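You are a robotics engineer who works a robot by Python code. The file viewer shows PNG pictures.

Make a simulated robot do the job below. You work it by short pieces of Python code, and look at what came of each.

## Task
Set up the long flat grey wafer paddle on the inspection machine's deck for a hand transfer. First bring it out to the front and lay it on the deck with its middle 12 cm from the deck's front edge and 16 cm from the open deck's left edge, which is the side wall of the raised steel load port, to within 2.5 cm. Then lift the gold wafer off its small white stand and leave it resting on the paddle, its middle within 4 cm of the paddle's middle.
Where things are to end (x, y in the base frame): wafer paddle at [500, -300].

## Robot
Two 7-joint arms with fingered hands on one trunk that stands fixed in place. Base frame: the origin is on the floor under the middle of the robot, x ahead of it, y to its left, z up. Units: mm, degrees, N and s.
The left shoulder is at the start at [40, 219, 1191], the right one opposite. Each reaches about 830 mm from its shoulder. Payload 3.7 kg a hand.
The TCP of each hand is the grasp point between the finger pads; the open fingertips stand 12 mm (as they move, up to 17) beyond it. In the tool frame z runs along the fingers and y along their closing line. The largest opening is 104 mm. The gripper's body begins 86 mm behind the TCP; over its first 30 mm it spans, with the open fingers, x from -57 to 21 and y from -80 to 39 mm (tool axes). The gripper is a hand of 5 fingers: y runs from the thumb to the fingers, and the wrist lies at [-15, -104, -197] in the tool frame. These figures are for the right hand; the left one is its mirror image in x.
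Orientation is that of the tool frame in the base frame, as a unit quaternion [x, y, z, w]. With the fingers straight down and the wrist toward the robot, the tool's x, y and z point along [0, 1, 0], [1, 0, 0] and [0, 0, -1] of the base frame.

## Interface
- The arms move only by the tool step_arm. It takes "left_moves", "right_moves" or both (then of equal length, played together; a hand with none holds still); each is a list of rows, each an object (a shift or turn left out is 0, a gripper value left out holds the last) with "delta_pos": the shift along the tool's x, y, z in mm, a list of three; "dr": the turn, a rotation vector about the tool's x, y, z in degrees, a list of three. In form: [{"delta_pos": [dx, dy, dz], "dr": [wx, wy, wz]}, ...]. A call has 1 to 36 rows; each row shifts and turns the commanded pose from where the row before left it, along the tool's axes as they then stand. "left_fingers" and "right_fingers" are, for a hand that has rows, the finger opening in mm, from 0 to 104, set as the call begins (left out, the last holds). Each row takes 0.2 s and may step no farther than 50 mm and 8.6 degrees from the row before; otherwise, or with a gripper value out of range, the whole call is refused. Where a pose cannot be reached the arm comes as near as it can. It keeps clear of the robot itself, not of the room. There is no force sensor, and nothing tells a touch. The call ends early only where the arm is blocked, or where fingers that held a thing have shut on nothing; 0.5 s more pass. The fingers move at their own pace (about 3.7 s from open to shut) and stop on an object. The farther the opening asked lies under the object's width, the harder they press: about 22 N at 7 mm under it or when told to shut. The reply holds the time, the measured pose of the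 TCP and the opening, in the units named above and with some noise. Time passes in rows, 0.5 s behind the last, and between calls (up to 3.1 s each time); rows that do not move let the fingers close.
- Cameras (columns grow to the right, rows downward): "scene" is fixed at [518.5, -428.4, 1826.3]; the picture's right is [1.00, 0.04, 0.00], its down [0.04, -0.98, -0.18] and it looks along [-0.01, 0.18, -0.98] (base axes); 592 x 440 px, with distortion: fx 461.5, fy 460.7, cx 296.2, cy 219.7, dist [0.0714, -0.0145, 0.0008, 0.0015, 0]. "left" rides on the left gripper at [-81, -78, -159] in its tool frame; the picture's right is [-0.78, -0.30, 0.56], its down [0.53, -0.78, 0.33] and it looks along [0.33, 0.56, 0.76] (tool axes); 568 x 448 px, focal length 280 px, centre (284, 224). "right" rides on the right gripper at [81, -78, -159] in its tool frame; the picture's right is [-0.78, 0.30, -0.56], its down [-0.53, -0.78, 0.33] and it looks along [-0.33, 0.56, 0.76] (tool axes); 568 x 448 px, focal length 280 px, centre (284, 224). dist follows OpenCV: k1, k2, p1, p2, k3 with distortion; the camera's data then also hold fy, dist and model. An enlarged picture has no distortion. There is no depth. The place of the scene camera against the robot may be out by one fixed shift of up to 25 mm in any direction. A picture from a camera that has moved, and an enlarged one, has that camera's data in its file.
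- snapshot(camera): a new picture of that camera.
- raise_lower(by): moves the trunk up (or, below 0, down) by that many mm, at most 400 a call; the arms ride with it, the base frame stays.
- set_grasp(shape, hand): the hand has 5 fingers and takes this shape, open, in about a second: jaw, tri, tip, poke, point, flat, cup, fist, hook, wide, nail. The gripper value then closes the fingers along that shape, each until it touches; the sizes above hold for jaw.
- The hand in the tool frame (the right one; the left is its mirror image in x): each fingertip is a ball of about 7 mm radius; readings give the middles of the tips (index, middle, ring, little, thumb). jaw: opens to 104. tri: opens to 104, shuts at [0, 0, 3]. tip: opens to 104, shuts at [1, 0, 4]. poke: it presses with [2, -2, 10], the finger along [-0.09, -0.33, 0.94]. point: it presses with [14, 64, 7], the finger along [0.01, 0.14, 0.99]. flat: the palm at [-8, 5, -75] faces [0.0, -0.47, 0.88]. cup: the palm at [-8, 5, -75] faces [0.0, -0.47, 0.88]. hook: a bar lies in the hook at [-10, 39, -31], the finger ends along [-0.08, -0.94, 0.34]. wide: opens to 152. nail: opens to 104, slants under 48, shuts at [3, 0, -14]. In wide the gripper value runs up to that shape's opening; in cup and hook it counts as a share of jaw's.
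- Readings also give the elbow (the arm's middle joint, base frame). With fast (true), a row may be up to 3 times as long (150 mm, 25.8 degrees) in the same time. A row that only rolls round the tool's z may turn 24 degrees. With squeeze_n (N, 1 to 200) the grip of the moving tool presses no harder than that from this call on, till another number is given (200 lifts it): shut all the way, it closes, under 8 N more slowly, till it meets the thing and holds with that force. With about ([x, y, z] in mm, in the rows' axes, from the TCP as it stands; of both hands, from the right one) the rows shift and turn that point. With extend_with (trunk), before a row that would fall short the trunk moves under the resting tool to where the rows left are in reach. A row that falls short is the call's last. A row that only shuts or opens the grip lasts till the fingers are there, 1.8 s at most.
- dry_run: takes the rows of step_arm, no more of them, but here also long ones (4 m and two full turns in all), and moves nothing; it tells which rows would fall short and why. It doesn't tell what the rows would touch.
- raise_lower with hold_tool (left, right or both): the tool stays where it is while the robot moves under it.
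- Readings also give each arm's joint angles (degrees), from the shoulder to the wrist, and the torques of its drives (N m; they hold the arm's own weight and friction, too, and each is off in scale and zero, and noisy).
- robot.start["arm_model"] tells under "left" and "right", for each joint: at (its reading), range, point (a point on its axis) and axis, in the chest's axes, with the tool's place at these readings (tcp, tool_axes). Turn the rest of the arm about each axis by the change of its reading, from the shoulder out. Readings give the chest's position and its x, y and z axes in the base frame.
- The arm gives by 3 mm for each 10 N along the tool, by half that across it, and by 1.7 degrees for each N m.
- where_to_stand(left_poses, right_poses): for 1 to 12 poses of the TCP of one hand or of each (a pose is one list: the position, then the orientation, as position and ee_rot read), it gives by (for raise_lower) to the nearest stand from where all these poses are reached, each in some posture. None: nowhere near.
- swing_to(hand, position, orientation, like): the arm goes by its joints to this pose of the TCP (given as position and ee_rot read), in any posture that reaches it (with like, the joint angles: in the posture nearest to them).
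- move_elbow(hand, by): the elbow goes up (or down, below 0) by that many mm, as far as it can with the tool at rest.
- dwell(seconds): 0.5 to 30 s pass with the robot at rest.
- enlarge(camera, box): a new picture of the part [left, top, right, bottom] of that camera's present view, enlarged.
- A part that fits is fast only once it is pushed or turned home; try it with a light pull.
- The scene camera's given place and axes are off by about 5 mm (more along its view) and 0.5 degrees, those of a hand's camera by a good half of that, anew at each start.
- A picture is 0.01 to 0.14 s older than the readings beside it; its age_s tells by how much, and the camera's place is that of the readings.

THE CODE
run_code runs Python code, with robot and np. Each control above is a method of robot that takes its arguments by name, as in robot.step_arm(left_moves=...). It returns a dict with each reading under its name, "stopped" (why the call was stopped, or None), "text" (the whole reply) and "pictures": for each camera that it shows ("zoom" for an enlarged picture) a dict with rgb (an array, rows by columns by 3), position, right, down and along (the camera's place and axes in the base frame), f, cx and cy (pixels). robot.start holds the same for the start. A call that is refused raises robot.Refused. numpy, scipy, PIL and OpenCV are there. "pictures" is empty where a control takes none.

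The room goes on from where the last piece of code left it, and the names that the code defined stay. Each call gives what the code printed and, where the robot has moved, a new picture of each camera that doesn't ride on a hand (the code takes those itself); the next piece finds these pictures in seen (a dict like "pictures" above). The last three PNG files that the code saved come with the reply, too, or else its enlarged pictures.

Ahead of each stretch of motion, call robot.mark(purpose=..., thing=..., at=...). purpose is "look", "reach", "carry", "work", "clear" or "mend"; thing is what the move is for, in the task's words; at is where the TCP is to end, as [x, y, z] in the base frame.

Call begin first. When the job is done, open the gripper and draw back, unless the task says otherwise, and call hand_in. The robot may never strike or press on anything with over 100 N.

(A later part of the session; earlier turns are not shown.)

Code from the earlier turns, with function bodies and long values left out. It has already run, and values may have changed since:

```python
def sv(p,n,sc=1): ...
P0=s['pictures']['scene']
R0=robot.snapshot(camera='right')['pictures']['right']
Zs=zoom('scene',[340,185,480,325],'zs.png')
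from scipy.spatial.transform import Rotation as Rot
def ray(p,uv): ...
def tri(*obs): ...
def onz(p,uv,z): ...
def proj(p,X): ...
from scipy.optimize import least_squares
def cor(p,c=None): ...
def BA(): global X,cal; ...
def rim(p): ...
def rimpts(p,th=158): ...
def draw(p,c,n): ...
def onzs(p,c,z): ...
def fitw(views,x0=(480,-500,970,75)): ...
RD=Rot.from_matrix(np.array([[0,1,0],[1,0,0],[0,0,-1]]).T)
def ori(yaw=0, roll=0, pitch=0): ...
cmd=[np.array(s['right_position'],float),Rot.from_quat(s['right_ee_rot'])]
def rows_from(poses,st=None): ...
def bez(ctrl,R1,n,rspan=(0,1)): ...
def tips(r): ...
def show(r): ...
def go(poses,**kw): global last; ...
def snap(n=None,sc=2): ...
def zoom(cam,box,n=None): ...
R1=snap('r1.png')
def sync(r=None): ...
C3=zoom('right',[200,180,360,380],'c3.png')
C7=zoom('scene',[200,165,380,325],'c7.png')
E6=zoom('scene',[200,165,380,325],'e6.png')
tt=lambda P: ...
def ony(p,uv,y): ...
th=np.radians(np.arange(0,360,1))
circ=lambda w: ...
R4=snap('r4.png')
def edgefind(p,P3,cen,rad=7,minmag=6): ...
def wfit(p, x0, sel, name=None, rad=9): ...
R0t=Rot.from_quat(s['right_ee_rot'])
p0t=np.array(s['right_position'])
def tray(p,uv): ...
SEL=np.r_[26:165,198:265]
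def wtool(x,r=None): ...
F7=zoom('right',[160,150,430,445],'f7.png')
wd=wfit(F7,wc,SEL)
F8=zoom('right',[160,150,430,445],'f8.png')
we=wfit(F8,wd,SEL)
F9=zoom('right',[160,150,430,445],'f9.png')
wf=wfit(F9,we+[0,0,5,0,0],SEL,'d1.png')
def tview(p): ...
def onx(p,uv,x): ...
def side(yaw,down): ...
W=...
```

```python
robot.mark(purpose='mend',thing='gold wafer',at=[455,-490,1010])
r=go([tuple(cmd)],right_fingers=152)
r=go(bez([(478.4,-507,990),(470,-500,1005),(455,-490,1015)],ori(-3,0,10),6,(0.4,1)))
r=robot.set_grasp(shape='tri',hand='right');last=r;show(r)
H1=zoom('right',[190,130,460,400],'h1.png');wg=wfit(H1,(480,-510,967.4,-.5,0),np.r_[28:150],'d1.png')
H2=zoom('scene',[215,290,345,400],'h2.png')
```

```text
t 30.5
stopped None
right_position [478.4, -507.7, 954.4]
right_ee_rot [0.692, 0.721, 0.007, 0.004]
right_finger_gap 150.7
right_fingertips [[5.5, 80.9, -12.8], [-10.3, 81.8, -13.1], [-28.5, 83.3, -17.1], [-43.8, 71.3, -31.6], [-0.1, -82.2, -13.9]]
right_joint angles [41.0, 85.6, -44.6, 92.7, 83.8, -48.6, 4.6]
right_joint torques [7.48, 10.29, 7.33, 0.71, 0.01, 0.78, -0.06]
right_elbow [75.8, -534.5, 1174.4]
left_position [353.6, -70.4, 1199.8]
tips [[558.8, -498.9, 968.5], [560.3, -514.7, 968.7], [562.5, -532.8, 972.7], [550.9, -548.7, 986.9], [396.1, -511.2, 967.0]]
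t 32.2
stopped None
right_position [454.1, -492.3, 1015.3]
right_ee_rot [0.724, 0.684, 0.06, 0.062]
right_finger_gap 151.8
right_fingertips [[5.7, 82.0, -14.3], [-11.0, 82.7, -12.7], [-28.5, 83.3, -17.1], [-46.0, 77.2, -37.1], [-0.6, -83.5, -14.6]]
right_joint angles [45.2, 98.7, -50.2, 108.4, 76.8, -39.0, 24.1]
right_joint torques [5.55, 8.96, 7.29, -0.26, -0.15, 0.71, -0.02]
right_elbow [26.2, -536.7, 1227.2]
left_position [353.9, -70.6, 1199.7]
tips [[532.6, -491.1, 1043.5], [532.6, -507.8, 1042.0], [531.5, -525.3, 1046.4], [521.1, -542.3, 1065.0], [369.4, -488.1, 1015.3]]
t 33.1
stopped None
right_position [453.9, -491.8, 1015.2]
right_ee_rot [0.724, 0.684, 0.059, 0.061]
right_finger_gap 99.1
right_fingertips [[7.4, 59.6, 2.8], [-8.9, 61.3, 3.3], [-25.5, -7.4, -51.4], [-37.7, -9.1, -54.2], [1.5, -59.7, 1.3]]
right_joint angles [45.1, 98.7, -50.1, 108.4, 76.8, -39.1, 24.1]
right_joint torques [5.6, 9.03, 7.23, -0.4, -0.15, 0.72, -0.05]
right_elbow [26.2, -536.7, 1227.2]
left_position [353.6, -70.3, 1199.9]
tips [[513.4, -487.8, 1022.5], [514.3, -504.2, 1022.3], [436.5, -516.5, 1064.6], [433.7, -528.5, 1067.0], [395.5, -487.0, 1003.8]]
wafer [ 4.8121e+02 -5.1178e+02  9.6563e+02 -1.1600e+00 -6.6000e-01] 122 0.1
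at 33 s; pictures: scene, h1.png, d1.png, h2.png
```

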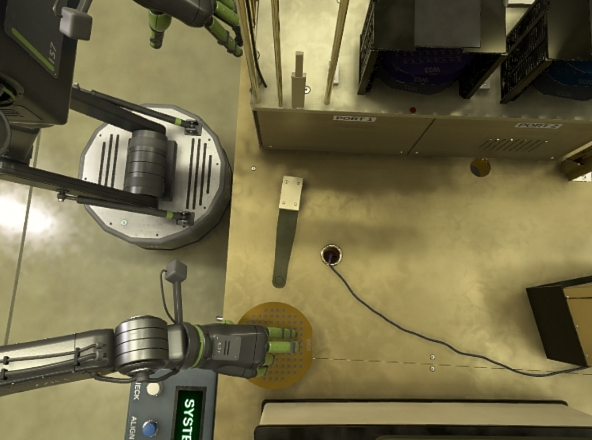

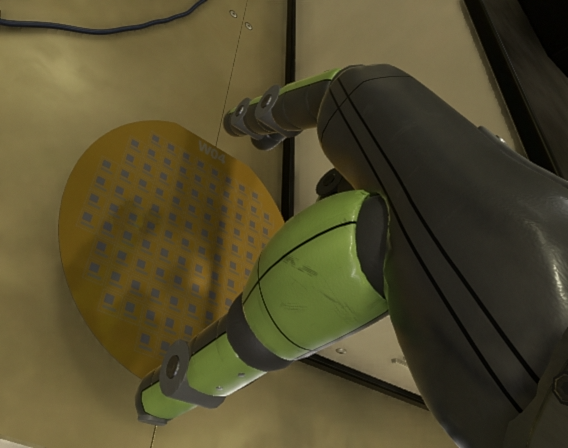

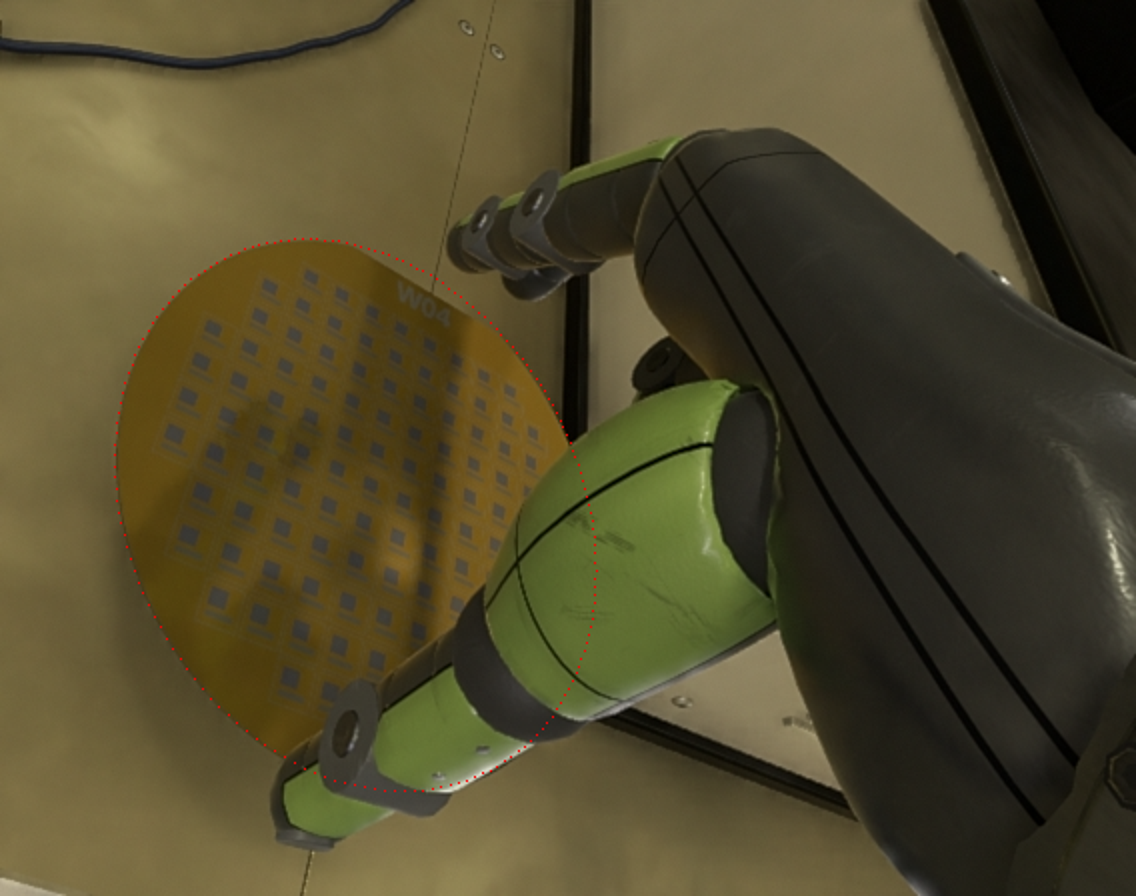

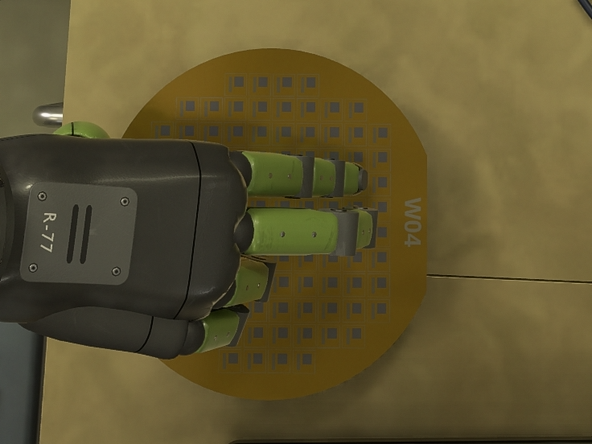

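```python
def flatfit(p,c0,z,sel,name=None,rad=8):
    x=np.array(c0,float)
    for rd in (rad,3):
        e=edgefind(p,circ([x[0],x[1],z,75]),[x[0],x[1],z],rd)[sel];e=e[~np.isnan(e[:,0])]
        P=onzs(p,e,z)[:,:2]
        so=least_squares(lambda x:np.linalg.norm(P-x[:2],axis=1)-x[2],[x[0],x[1],75],loss='cauchy',f_scale=.3);x=so.x
    if name: draw(p,e[::2],name)
    print('flat fit',x.round(2),np.median(abs(so.fun)).round(2));return x
wc2=flatfit(H2,(481.5,-511),967,np.r_[28:145,238:335])
def handpts(gap):
    t=-(gap/2+7.5);ip=np.interp(t,[-59.5,-39,-27.6,-8],[-54.6,-47.2,-38,-21.5]);mc=np.interp(t,[-59.5,-39,-27.6,-8],[-45,-43,-40,-32])
    return np.array([(0,t,3,8),(0,ip,-22,10),(0,mc,-55,13),(-5,-25,-78,20),(-14,-45,-130,38),(-15,-72,-153,45),(-15,-104,-197,55),(85.6,-85.8,-169.6,24),(9,-t,4,7),(-9,-t,4,7),(-40,20,-50,20)])
def clear(q,S,gap,wc=None):
    H=handpts(gap);P=q+S.apply(H[:,:3])
    def box(lo,hi): return (np.linalg.norm(np.maximum(0,np.maximum(np.array(lo)-P,P-np.array(hi))),axis=1)-H[:,3])
    d=box((380,-900,0),(1200,300,921.5));pn_=box((200,-1000,820),(380,-540,935));po=box((430,-140,0),(1200,300,1600))
    out=[round(d.min(),1),int(d.argmin()),round(pn_.min()),round(po.min())]
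    if wc is not None: out.append(round((np.hypot(np.maximum(0,np.linalg.norm(P[:,:2]-wc[:2],axis=1)-75),P[:,2]-967)-H[:,3]).min(),1))
    return [float(v) for v in out]
sync()
YAW=-32;ud=np.array([np.cos(np.radians(YAW)),np.sin(np.radians(YAW)),0])
pre=np.r_[wc2[:2],972]-100*ud
path=bez([(395,-470,1025),pre+[-5,3,20],pre],side(YAW,20),17)
for i,(q,S) in enumerate(path): print(q.round(),clear(q,S,max(22,104-5*i),wc2),(q+S.apply([-15,-104,-197])).round())
print(robot.dry_run(right_moves=rows_from(path+[(pre+40*ud,side(YAW,20)),((426,-479,1010),side(-30,-10)),((425,-347,1000),side(12,-10)),((425,-347,955),side(12,12)),((425,-347,937),side(12,38)),((400,-352,945),side(12,58))]))['text'])
```

```text
flat fit [ 481.12 -511.08   75.24] 0.06
[ 453. -492. 1015.] [72.3, 0.0, 78.0, 249.0, 29.5] [ 315. -498. 1191.]
[ 451. -491. 1016.] [71.7, 0.0, 78.0, 247.0, 28.8] [ 308. -494. 1188.]
[ 447. -489. 1016.] [70.4, 0.0, 79.0, 245.0, 28.1] [ 298. -488. 1182.]
[ 442. -487. 1017.] [68.7, 0.0, 79.0, 242.0, 27.6] [ 284. -479. 1174.]
[ 436. -485. 1017.] [66.5, 0.0, 79.0, 239.0, 27.4] [ 267. -468. 1162.]
[ 429. -482. 1017.] [63.8, 0.0, 80.0, 236.0, 27.8] [ 250. -455. 1148.]
[ 421. -478. 1016.] [60.6, 0.0, 80.0, 232.0, 28.7] [ 233. -441. 1130.]
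[ 414. -474. 1014.] [56.6, 0.0, 81.0, 228.0, 29.9] [ 218. -426. 1109.]
[ 407. -470. 1010.] [51.6, 0.0, 82.0, 223.0, 31.2] [ 205. -411. 1085.]
[ 401. -466. 1005.] [45.6, 0.0, 82.0, 218.0, 32.0] [ 196. -396. 1059.]
[ 397. -462.  998.] [39.1, 0.0, 82.0, 212.0, 32.1] [ 191. -384. 1033.]
[ 395. -460.  991.] [32.8, 0.0, 82.0, 205.0, 31.6] [ 190. -373. 1007.]
[ 395. -458.  985.] [27.6, 0.0, 81.0, 198.0, 30.6] [ 192. -365.  985.]
[ 395. -458.  979.] [23.9, 0.0, 80.0, 192.0, 29.3] [ 195. -360.  966.]
[ 396. -458.  975.] [21.9, 0.0, 80.0, 188.0, 25.3] [ 198. -356.  953.]
[ 396. -458.  973.] [20.0, 1.0, 79.0, 185.0, 21.8] [ 200. -354.  944.]
[ 396. -458.  972.] [20.5, 1.0, 79.0, 184.0, 19.6] [ 201. -354.  942.]
every row is in reach
right fingertips at the last pose, as now bent (base frame): [[449.0, -333.0, 973.0], [454.0, -349.0, 974.0], [372.0, -383.0, 984.0], [372.0, -395.0, 985.0], [351.0, -361.0, 911.0]]
at 33 s; pictures: scene
```

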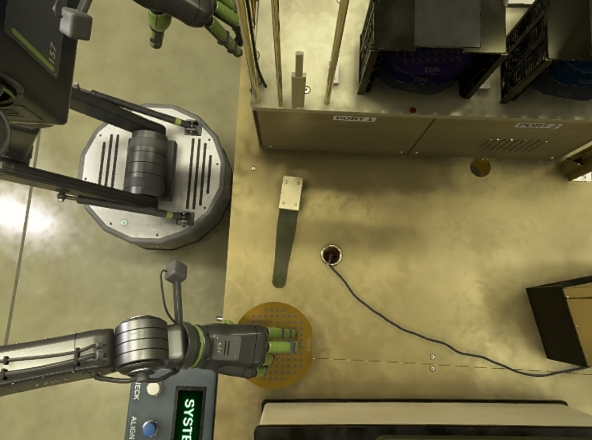

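```python
robot.mark(purpose='reach',thing='gold wafer',at=[432,-480,969])
r=go(path,right_fingers=22,squeeze_n=20)
R5=snap('r5.png')
I1=zoom('right',[230,150,420,300],'i1.png')
```

```text
t 36.9
stopped None
right_position [395.8, -457.6, 971.8]
right_ee_rot [0.716, 0.398, 0.28, 0.501]
right_finger_gap 20.3
right_fingertips [[7.3, 17.5, 4.2], [-9.1, 19.2, 3.5], [-24.8, -6.4, -54.6], [-35.5, -8.3, -62.5], [0.1, -18.6, 1.9]]
right_joint angles [60.5, 80.9, -120.2, 123.6, -56.5, -105.0, 130.2]
right_joint torques [4.78, 5.07, 3.68, 2.06, -0.77, -0.73, -0.06]
right_elbow [92.7, -529.4, 1149.6]
left_position [353.5, -70.2, 1199.9]
tips [[408.1, -456.6, 986.8], [399.4, -470.6, 988.6], [337.2, -450.5, 984.4], [324.7, -455.4, 985.3], [392.0, -455.1, 953.7]]
at 37 s; pictures: scene, r5.png, i1.png
```

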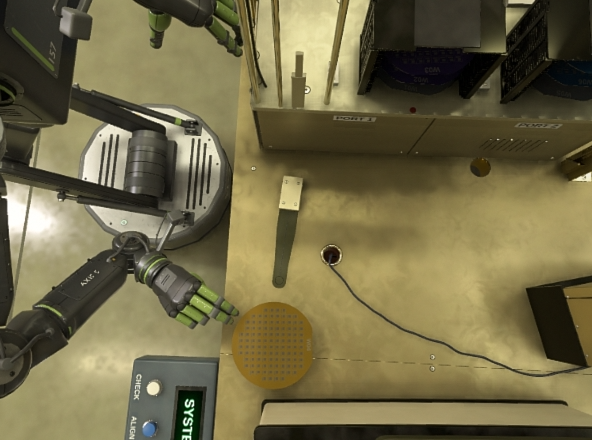

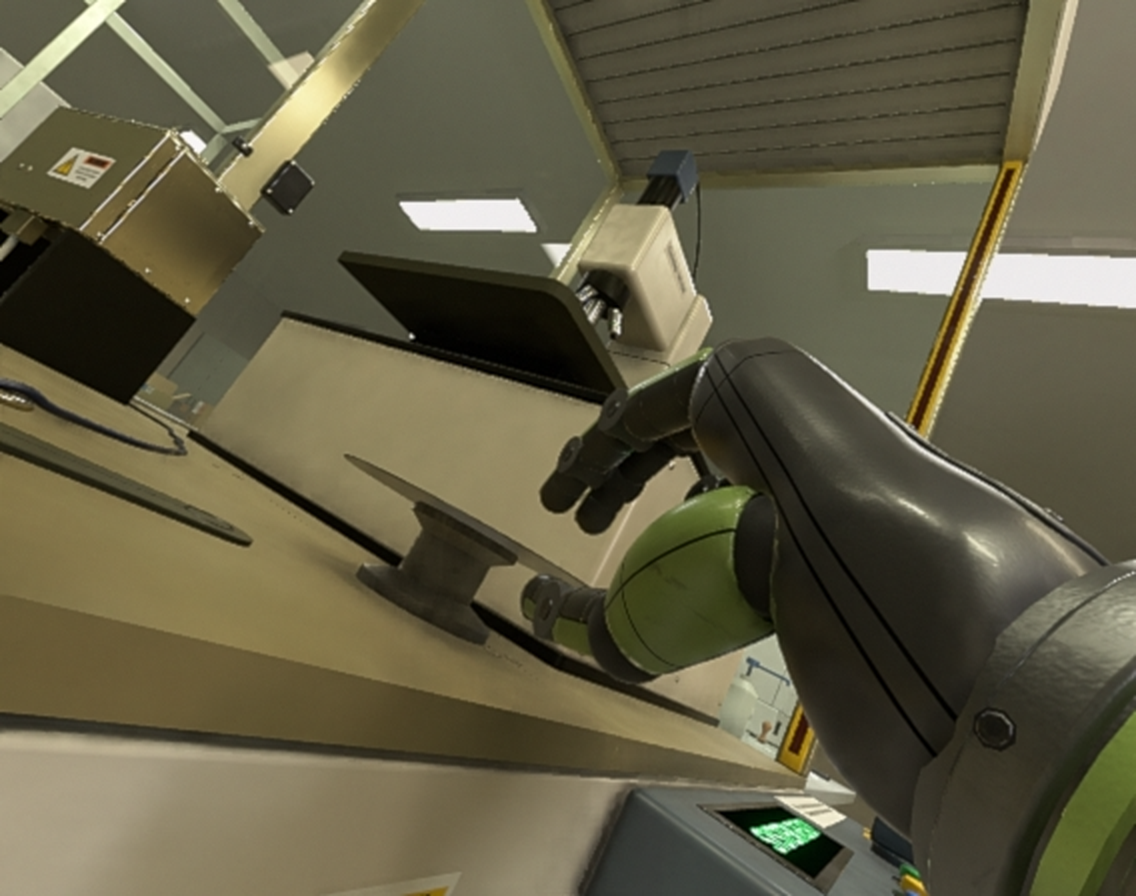

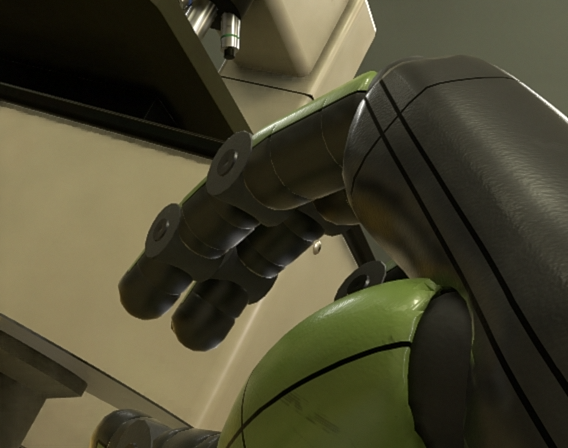

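```python
I2=zoom('right',[160,210,330,345],'i2.png')
pp=np.vstack([proj(cor(I2),circ([wc2[0],wc2[1],966.5,75]))[::3],proj(cor(I2),tips(last)[[0,1,4]])]);draw(I2,pp,'d1.png')
I3=zoom('right',[0,170,150,290],'i3.png')
sync()
GP=np.r_[wc2[:2],969]-57*ud
p1=bez([GP],side(YAW,19),6);print([clear(q,S,21) for q,S in p1])
for up in (0,-10,-20):
    print(robot.dry_run(right_moves=rows_from(p1+[(GP+[0,0,45],side(YAW,up)),((425,-347,1010),side(12,up)),((425,-347,955),side(12,12)),((425,-347,937),side(12,38)),((400,-352,945),side(12,58))]))['text'])
```

```text
[[20.5, 1.0, 78.0, 184.0], [18.9, 1.0, 75.0, 182.0], [18.0, 1.0, 72.0, 180.0], [17.2, 1.0, 68.0, 179.0], [16.6, 1.0, 65.0, 178.0], [16.4, 1.0, 64.0, 178.0]]
every row is in reach
right fingertips at the last pose, as now bent (base frame): [[416.0, -341.0, 950.0], [420.0, -357.0, 951.0], [372.0, -383.0, 987.0], [369.0, -395.0, 992.0], [387.0, -355.0, 931.0]]
every row is in reach
right fingertips at the last pose, as now bent (base frame): [[416.0, -341.0, 950.0], [420.0, -357.0, 951.0], [371.0, -383.0, 987.0], [369.0, -395.0, 992.0], [386.0, -355.0, 931.0]]
every row is in reach
right fingertips at the last pose, as now bent (base frame): [[416.0, -341.0, 950.0], [420.0, -357.0, 951.0], [372.0, -383.0, 987.0], [369.0, -395.0, 993.0], [387.0, -355.0, 931.0]]
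at 37 s; pictures: scene, i2.png, d1.png, i3.png
```

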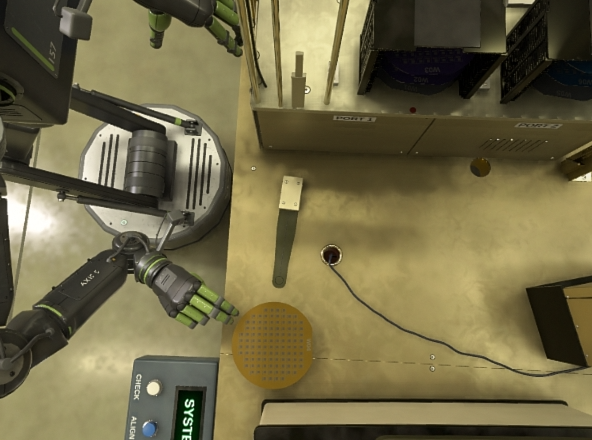

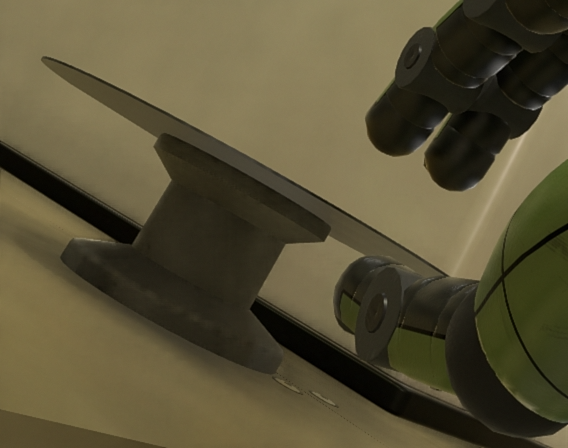

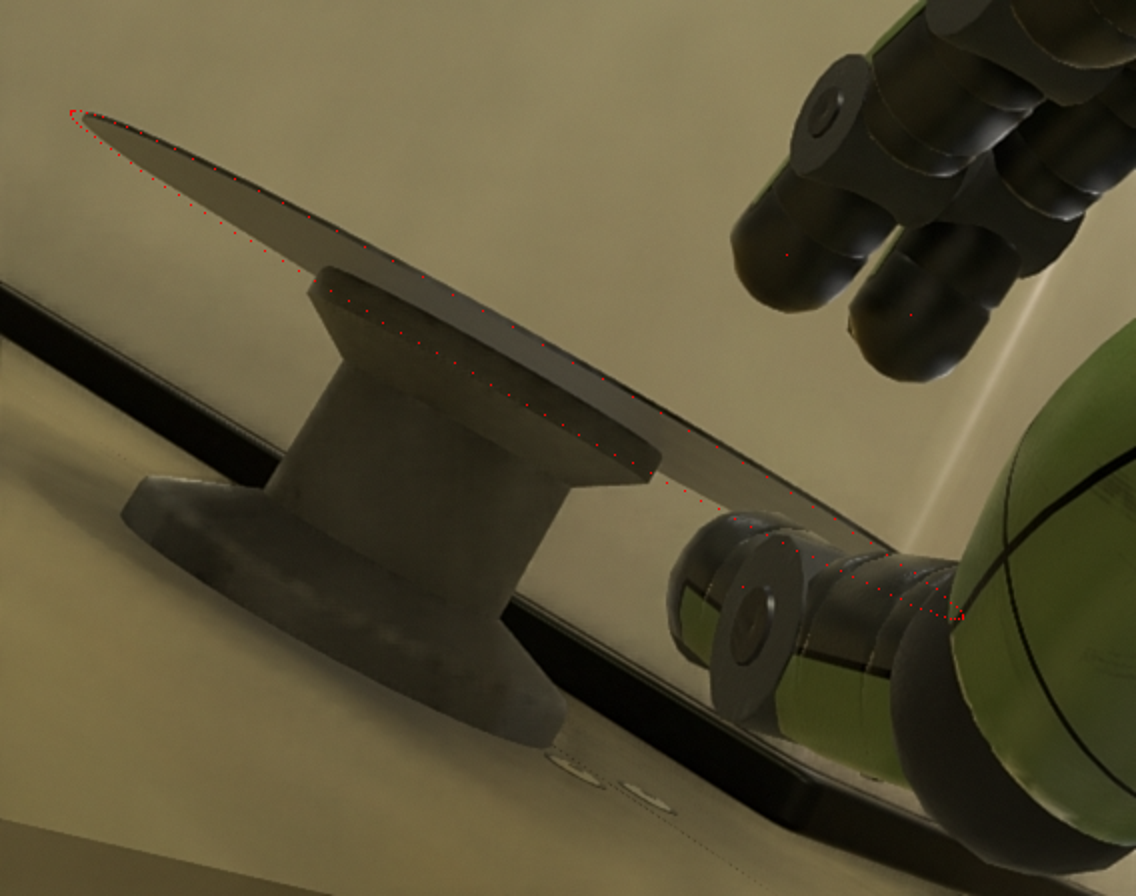

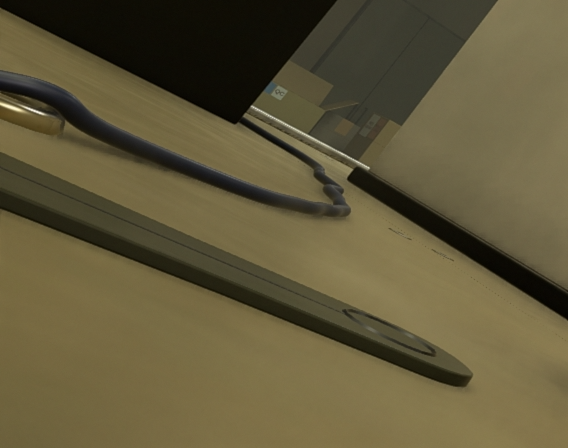

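```python
GP=np.r_[wc2[:2],968]-60*ud
p1=bez([GP],side(YAW,13),6);print([clear(q,S,21) for q,S in p1])
r=go(p1)
T=tips(r)
if T[4,2]<958 and T[:2,2].min()>975 and not r['stopped']:
    r=go([tuple(cmd)]*3,right_fingers=0,squeeze_n=16)
I4=zoom('right',[130,190,340,355],'i4.png')
I5=zoom('scene',[215,290,345,400],'i5.png')
```

```text
[[20.3, 1.0, 78.0, 184.0], [17.8, 1.0, 75.0, 182.0], [16.0, 1.0, 71.0, 180.0], [14.1, 1.0, 66.0, 179.0], [11.9, 2.0, 62.0, 178.0], [10.8, 2.0, 61.0, 178.0]]
t 38.3
stopped None
right_position [430.4, -479.7, 967.9]
right_ee_rot [0.685, 0.379, 0.3, 0.545]
right_finger_gap 20.3
right_fingertips [[7.3, 17.5, 4.2], [-9.1, 19.2, 3.5], [-24.8, -6.4, -54.6], [-35.5, -8.3, -62.5], [0.1, -18.6, 1.9]]
right_joint angles [59.7, 75.7, -118.1, 111.5, -57.3, -105.7, 135.0]
right_joint torques [5.97, 4.81, 3.94, 1.87, -0.66, -0.96, -0.09]
right_elbow [119.6, -520.2, 1137.8]
left_position [353.5, -70.3, 1199.8]
tips [[441.1, -477.8, 984.0], [432.1, -491.5, 985.8], [371.0, -471.6, 974.0], [358.4, -476.3, 974.0], [428.4, -478.4, 949.4]]
t 40.0
stopped None
right_position [430.1, -479.5, 967.9]
right_ee_rot [0.685, 0.379, 0.3, 0.545]
right_finger_gap 0.0
right_fingertips [[7.9, 3.8, 3.8], [-9.0, 3.5, 3.2], [-25.0, -6.4, -60.1], [-35.8, -7.4, -65.5], [0.1, -6.9, 2.3]]
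right_joint angles [59.7, 75.7, -118.1, 111.5, -57.3, -105.7, 135.0]
right_joint torques [5.89, 4.57, 3.85, 1.32, -0.5, -0.82, -0.07]
right_elbow [119.6, -520.2, 1137.8]
left_position [353.5, -70.2, 1199.8]
tips [[438.2, -475.2, 970.7], [428.6, -489.2, 970.6], [366.0, -468.7, 975.3], [355.6, -474.9, 975.6], [430.7, -479.8, 960.7]]
at 40 s; pictures: scene, i4.png, i5.png
```

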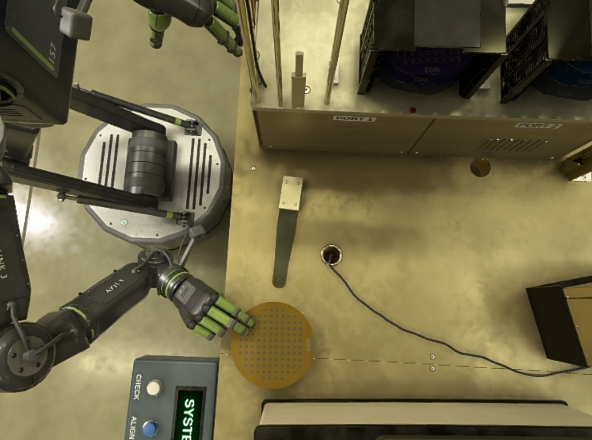

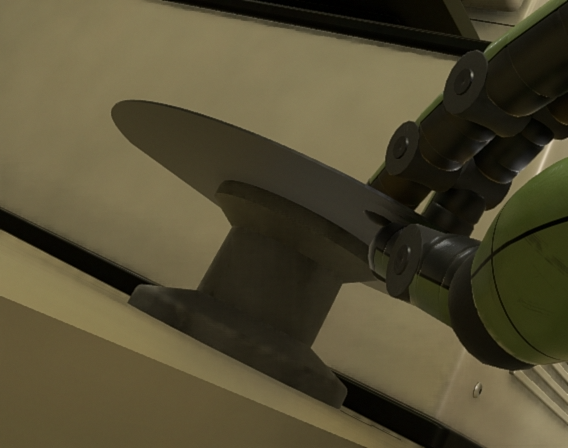

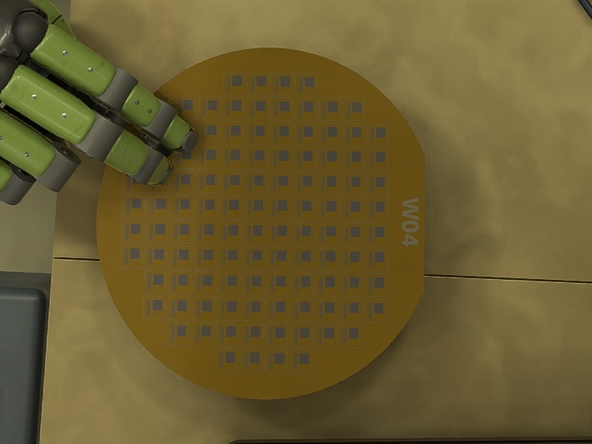

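```python
robot.mark(purpose='carry',thing='gold wafer',at=[426,-347,937])
p2=bez([GP+[0,0,30]],side(YAW,-3),8);print([clear(q,S,0) for q,S in p2])
r=go(p2)
R6=snap('r6.png')
I6=zoom('right',[130,190,360,400],'i6.png')
I7=zoom('scene',[215,290,345,400],'i7.png')
```

```text
[[15.2, 2.0, 62.0, 178.0], [16.6, 2.0, 64.0, 178.0], [18.8, 2.0, 66.0, 178.0], [21.4, 2.0, 69.0, 178.0], [24.1, 2.0, 72.0, 178.0], [23.4, 7.0, 75.0, 178.0], [21.1, 7.0, 76.0, 178.0], [20.2, 7.0, 77.0, 179.0]]
t 41.9
stopped None
right_position [431.0, -479.9, 997.7]
right_ee_rot [0.602, 0.334, 0.349, 0.635]
right_finger_gap 0.0
right_fingertips [[6.5, 3.4, 3.8], [-10.1, 4.2, 3.2], [-25.2, -5.2, -64.9], [-37.3, -6.0, -70.2], [-0.2, -6.0, 1.4]]
right_joint angles [46.8, 72.5, -103.8, 102.7, -69.7, -112.6, 134.1]
right_joint torques [6.43, 6.6, 4.02, 1.4, -0.56, -0.85, -0.11]
right_elbow [120.8, -517.4, 1111.0]
left_position [353.5, -70.3, 1200.0]
tips [[437.5, -476.3, 1001.3], [428.2, -490.0, 1002.1], [362.9, -466.9, 989.3], [352.0, -474.3, 988.3], [432.3, -481.0, 991.8]]
at 42 s; pictures: scene, r6.png, i6.png, i7.png
```

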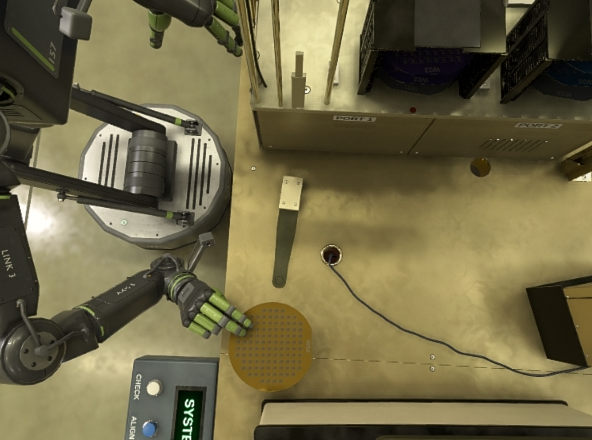

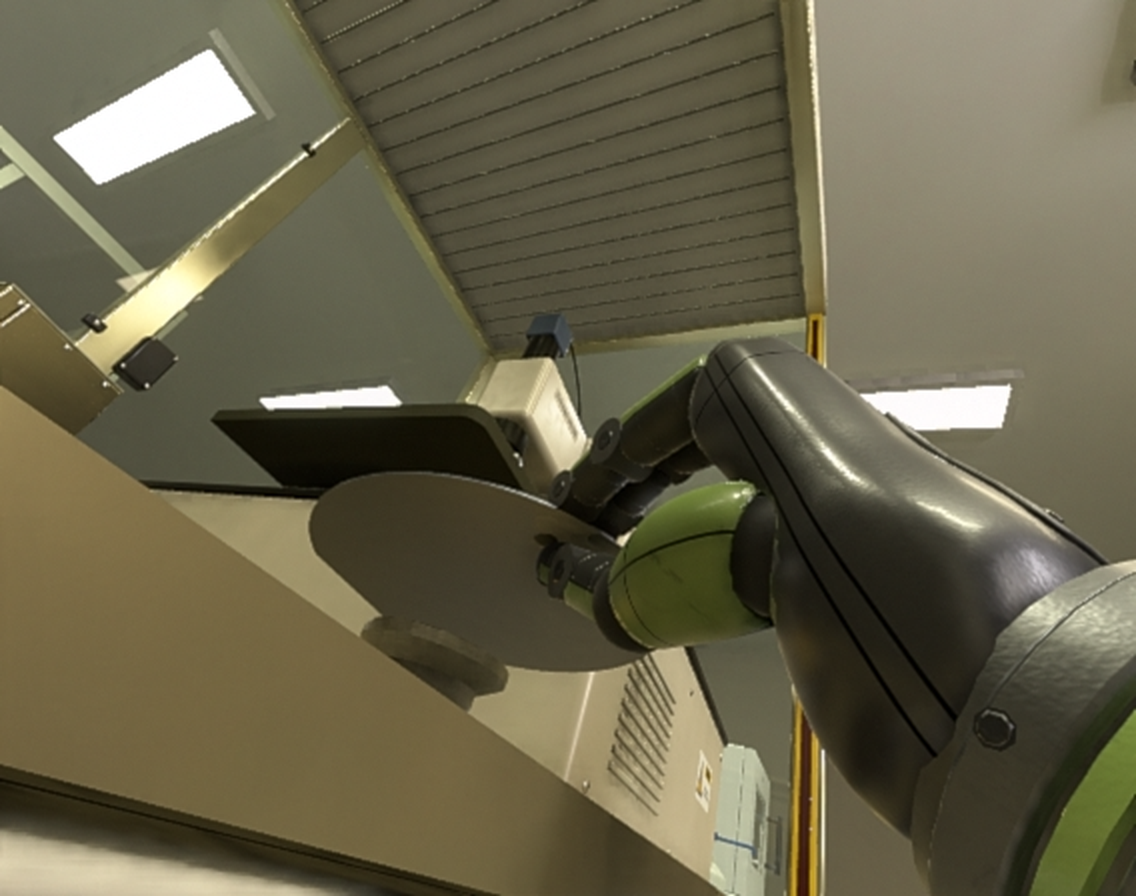

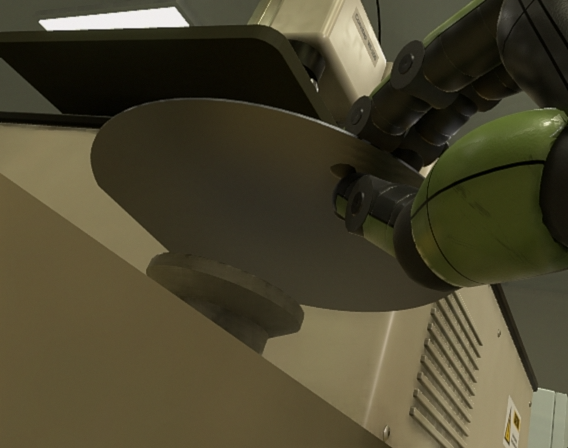

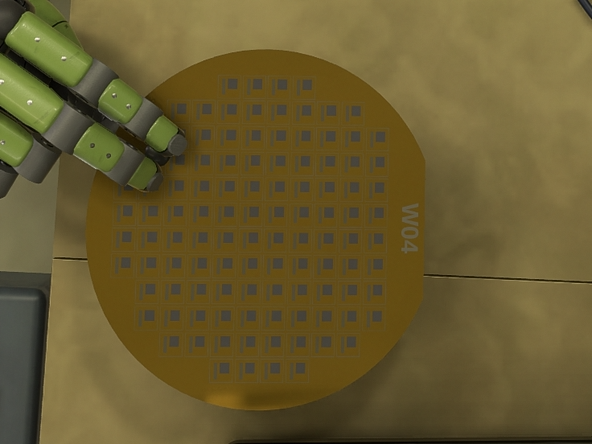

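```python
def C3d(x,a=th): return np.array(x[:3])+Rot.from_rotvec([x[3],x[4],0],degrees=True).apply(np.c_[75*np.cos(a),75*np.sin(a),0*a])
from scipy.spatial import cKDTree
def jfit(views,x0):
    a=np.radians(np.arange(0,360,.25))
    def res(x):
        P=C3d(x,a);out=[]
        for p,e,sg in views:
            uv=proj(cor(p),P);_,i=cKDTree(uv).query(e);t=uv[(i+1)%len(a)]-uv[i-1];t/=np.linalg.norm(t,axis=1)[:,None]
            dd=e-uv[i];out.append((dd[:,0]*t[:,1]-dd[:,1]*t[:,0])/sg)
        return np.concatenate(out)
    so=least_squares(res,x0,loss='cauchy',f_scale=1.0,x_scale=1.0,diff_step=None);print('jfit',so.x.round(2).tolist(),np.median(abs(so.fun)).round(2));return so.x
def edges(p,x,sel,rad):
    e=edgefind(p,C3d(x),x[:3],rad)[sel];return e[~np.isnan(e[:,0])]
eh=np.array([(91,155),(97,133),(112,118),(140,104),(200,97),(250,102),(300,114),(340,128),(420,172),(95,176),(320,309),(370,312),(410,308),(445,296)],float)
x0=np.array([481.5,-511,988,4,7]);es=edges(I7,x0,np.r_[30:125:4,168:335:4],10)
wh=jfit([(I7,es,1),(I6,eh,1)],x0);c_t,n_t=wtool(wh)
draw(I6,proj(cor(I6),C3d(wh))[::2],'d1.png');draw(I7,proj(cor(I7),C3d(wh))[::2],'d2.png')
print(C3d(wh)[:,2].min())
print('block',onzs(E6,np.array([(278.5,29.5),(331.5,35.5),(319.5,126),(265.5,120)]),935).round(1))
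print('tip',onzs(C7,np.array([(264,342)]),924))
print('grom',onzs(Zs,np.array([(15,222),(85,222),(50,188),(50,257)]),923).round(1))
```

```text
jfit [479.42, -511.23, 994.36, 2.33, 4.98] 0.18
in tool: centre [-0.7 -6.3 57.4] near [  3.3 -17.2 131.5] far [ -4.4   3.8 -10.9] n [0.008 0.989 0.146]
987.1705561962675
block [[ 482.5 -188.2  935. ]
 [ 520.7 -190.8  935. ]
 [ 515.1 -257.3  935. ]
 [ 476.7 -254.8  935. ]]
tip [[ 483.61565866 -410.03774089  924.        ]]
grom [[ 562.  -341.7  923. ]
 [ 605.2 -339.7  923. ]
 [ 582.9 -319.6  923. ]
 [ 584.4 -362.3  923. ]]
at 42 s; pictures: d1.png, d2.png
```

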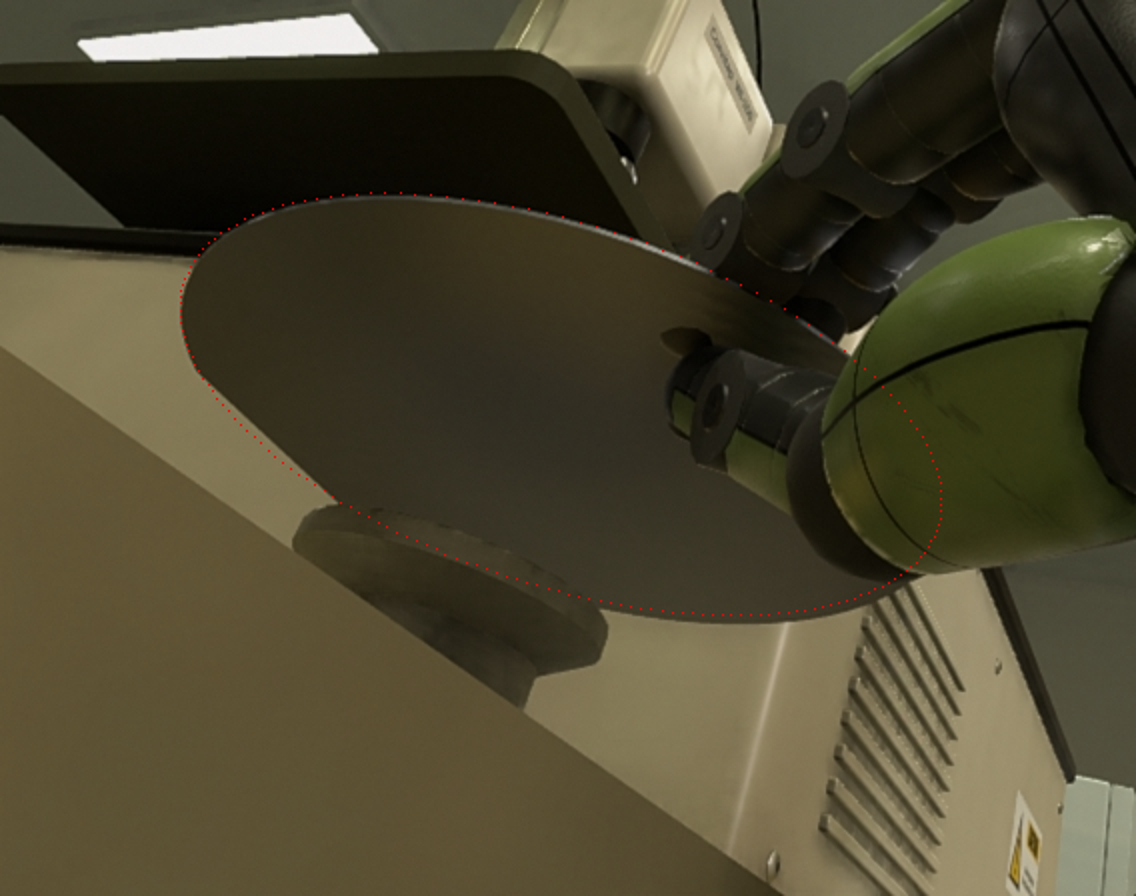

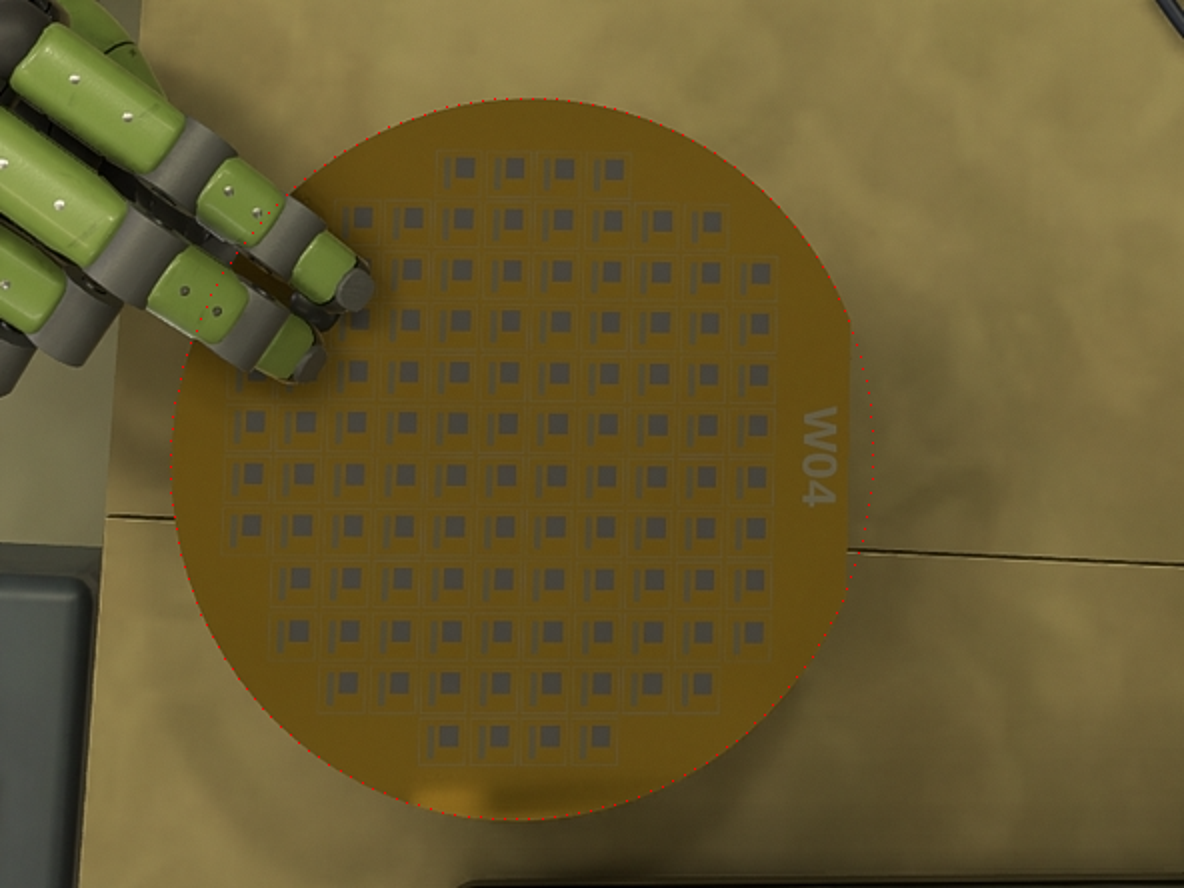

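```python
print('IP',onx(I6,(356,205),11),'under',[onx(I6,uv,0).tolist() for uv in [(335,212),(350,232),(393,256),(408,280),(445,291),(500,283)]])
PM=np.array([492.6,-299.8]);PU=np.array([-0.0814,-0.9967]);PV=np.array([-0.9967,0.0814])
WT=PM+34.5*PU+5*PV;print(WT)
def rel(x): d=np.array(x[:2])-PM;print('along %.1f lateral(front+) %.1f dist %.1f grommet gap %.1f'%(d@PU,d@PV,np.linalg.norm(d),np.hypot(x[0]-583.6,x[1]+340.8)-96.6))
ct=np.array([-0.7,-7.3,58])
Y2=14;S=side(Y2,2);q=np.r_[WT,0]-S.apply(ct);q[2]=975
path=bez([(429,-420,1005),(q[0],q[1],1003),q],S,15,(0.1,0.95))
for a,b in path: print(a.round(),clear(a,b,0),(a+b.apply(ct)).round())
dr=robot.dry_run(right_moves=rows_from(path+[((q[0],q[1],960),side(Y2,10)),((q[0],q[1],942),side(Y2,38)),((400,q[1]-7,945),side(Y2,60))]))['text'];print(dr)
if dr.startswith('every') and min(clear(a,b,0)[0] for a,b in path)>6:
    r=go(path)
    J1=zoom('right',[130,190,360,400],'j1.png')
    J2=zoom('scene',[210,190,360,303],'j2.png')
    R7=snap('r7.png')
```

```text
IP [ 11.  -20.1 -21.8] under [[-0.0, -11.0, 11.9], [0.0, -20.2, -2.8], [0.0, -30.6, -29.8], [0.0, -37.7, -39.2], [0.0, -41.2, -54.1], [0.0, -40.4, -70.5]]
[ 484.8082  -333.77915]
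[ 430. -478.  998.] [20.3, 7.0, 78.0, 177.0] [ 479. -509.  994.]
[ 430. -473.  999.] [20.3, 7.0, 81.0, 173.0] [ 479. -505.  994.]
[ 430. -466.  999.] [20.5, 7.0, 86.0, 167.0] [ 479. -497.  995.]
[ 430. -456. 1000.] [31.0, 7.0, 91.0, 169.0] [ 481. -484.  996.]
[ 430. -444. 1001.] [32.4, 2.0, 96.0, 174.0] [ 483. -468.  996.]
[ 429. -430. 1001.] [33.4, 2.0, 99.0, 180.0] [ 484. -449.  996.]
[ 429. -415. 1001.] [34.0, 2.0, 99.0, 188.0] [ 486. -429.  995.]
[ 429. -400. 1001.] [34.0, 2.0, 94.0, 196.0] [ 487. -409.  994.]
[ 429. -386.  999.] [33.1, 2.0, 90.0, 205.0] [ 487. -389.  991.]
[ 429. -373.  996.] [31.1, 2.0, 86.0, 212.0] [ 487. -370.  988.]
[ 429. -361.  992.] [27.6, 2.0, 82.0, 205.0] [ 486. -354.  984.]
[ 429. -353.  987.] [22.7, 2.0, 77.0, 196.0] [ 485. -342.  978.]
[ 429. -348.  981.] [17.0, 2.0, 74.0, 192.0] [ 485. -335.  972.]
[ 429. -347.  977.] [12.7, 2.0, 75.0, 190.0] [ 485. -334.  967.]
[ 429. -347.  975.] [11.1, 2.0, 75.0, 190.0] [ 485. -334.  966.]
every row is in reach
right fingertips at the last pose, as now bent (base frame): [[404.0, -346.0, 942.0], [408.0, -363.0, 943.0], [371.0, -387.0, 998.0], [370.0, -399.0, 1002.0], [396.0, -355.0, 939.0]]
t 45.2
stopped None
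right_position [428.8, -345.8, 974.3]
right_ee_rot [0.445, 0.567, 0.546, 0.428]
right_finger_gap 0.0
right_fingertips [[6.5, 3.4, 3.8], [-9.1, 3.4, 2.8], [-25.2, -3.9, -65.7], [-37.2, -6.4, -71.6], [-0.2, -6.0, 1.4]]
right_joint angles [40.4, 75.2, -100.0, 102.2, -100.0, -90.2, 160.5]
right_joint torques [5.81, 7.49, 4.12, 1.91, -0.2, -1.12, -0.12]
right_elbow [104.3, -520.5, 1113.6]
left_position [353.6, -70.2, 1199.8]
tips [[431.1, -338.6, 977.6], [433.8, -353.9, 977.6], [370.9, -385.9, 972.9], [367.9, -399.0, 970.6], [430.0, -345.7, 968.3]]
at 45 s; pictures: scene, j1.png, j2.png, r7.png
```

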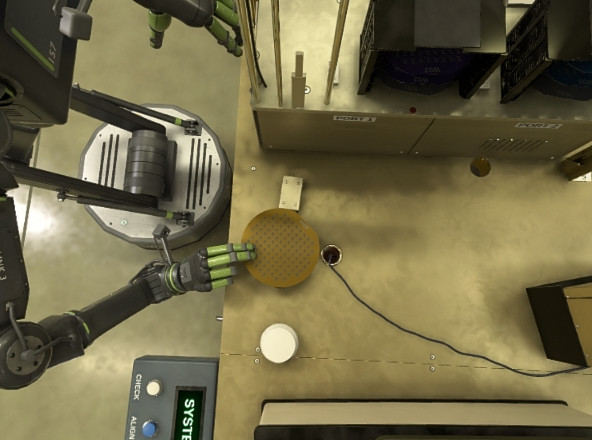

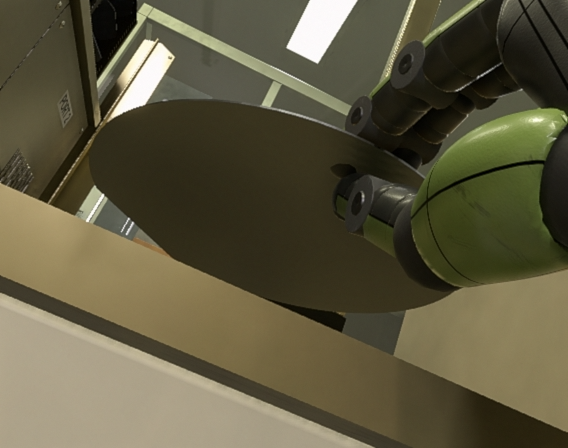

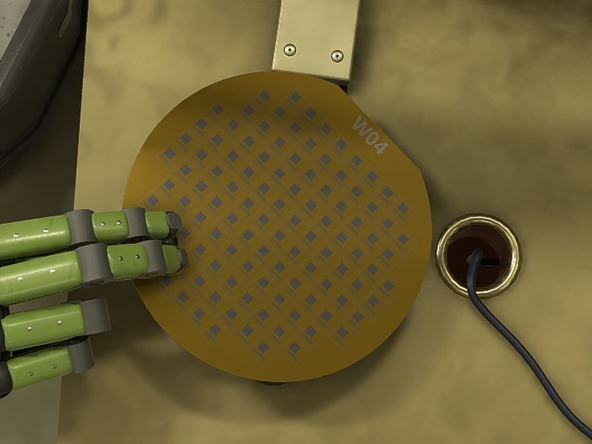

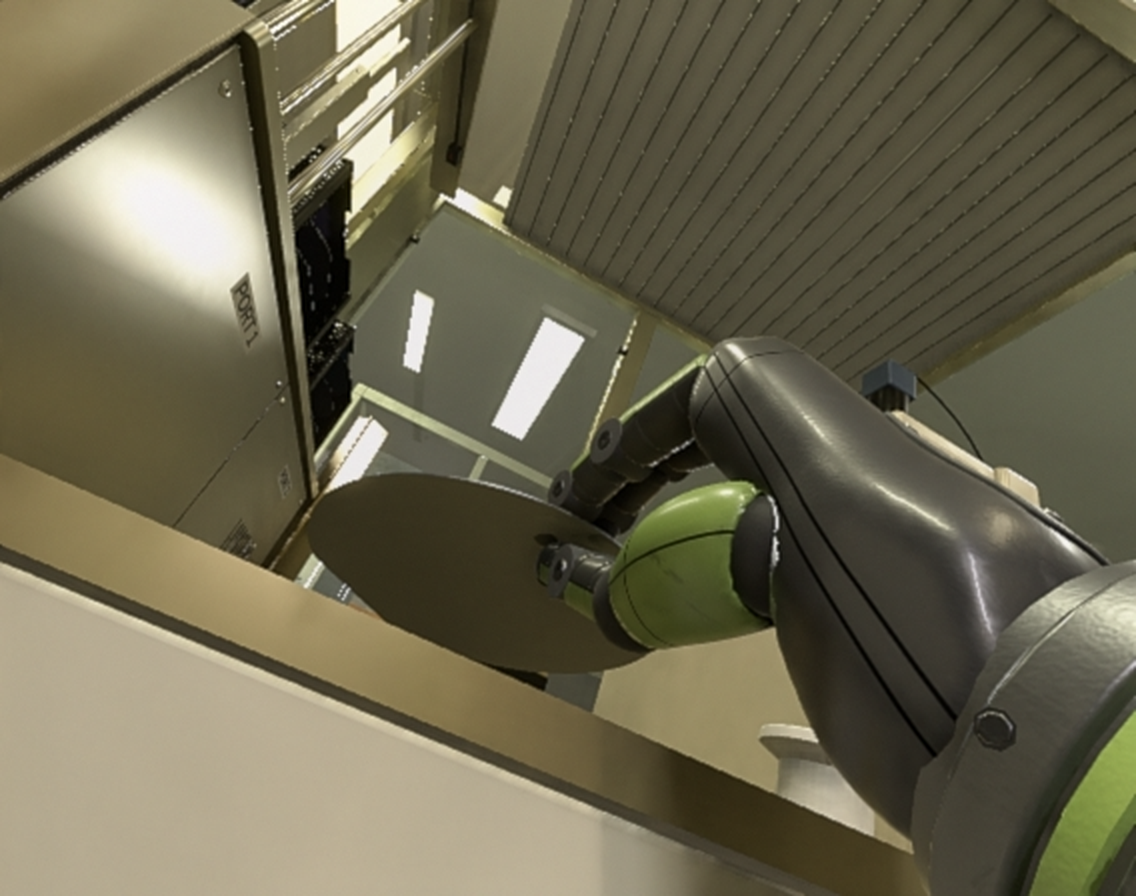

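```python
def guess(r,ct=ct,dr=9.3):
    R=Rot.from_quat(r['right_ee_rot']);c=np.array(r['right_position'])+R.apply(ct);n=R.apply([0,np.cos(np.radians(dr)),np.sin(np.radians(dr))])
    return np.r_[c,-np.degrees(n[1]),np.degrees(n[0])]
x0=guess(last);print(x0.round(2));rel(x0)
SS=np.r_[0:24:4,76:168:4,216:360:4]
es=edges(J2,x0,SS,8)
eh=np.array([(89.5,157),(96,134),(112,118),(140,105),(200,99),(250,104),(300,116),(340,129),(93,177),(330,311),(370,313),(410,309),(445,296)],float)
wi=jfit([(J2,es,1),(J1,eh,4)],x0);rel(wi);wtool(wi)
draw(J1,proj(cor(J1),C3d(wi))[::2],'d1.png');draw(J2,proj(cor(J2),C3d(wi))[::2],'d2.png')
print('screws now',onzs(J2,np.array([(290,49.5),(337.5,56)]),935).round(1),onzs(E6,np.array([(278,104.5),(311.5,109)]),935).round(1))
print('stand',onz(cor(P0),(279,341),966))
```

```text
[ 484.98 -332.74  964.79   -2.69   11.09]
along 33.4 lateral(front+) 4.9 dist 33.8 grommet gap 2.3
jfit [484.69, -334.06, 962.85, -2.2, 10.23] 0.31
along 34.8 lateral(front+) 5.1 dist 35.2 grommet gap 2.5
in tool: centre [-1.9 -9.3 57.5] near [ -4.3 -20.1 131.7] far [  0.3   0.7 -11. ] n [-0.005  0.99   0.144]
screws now [[ 484.8 -243.   935. ]
 [ 508.8 -245.2  935. ]] [[ 485.  -243.2  935. ]
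 [ 508.9 -245.3  935. ]]
stand [ 490.8 -504.9  966. ]
at 45 s; pictures: d1.png, d2.png
```

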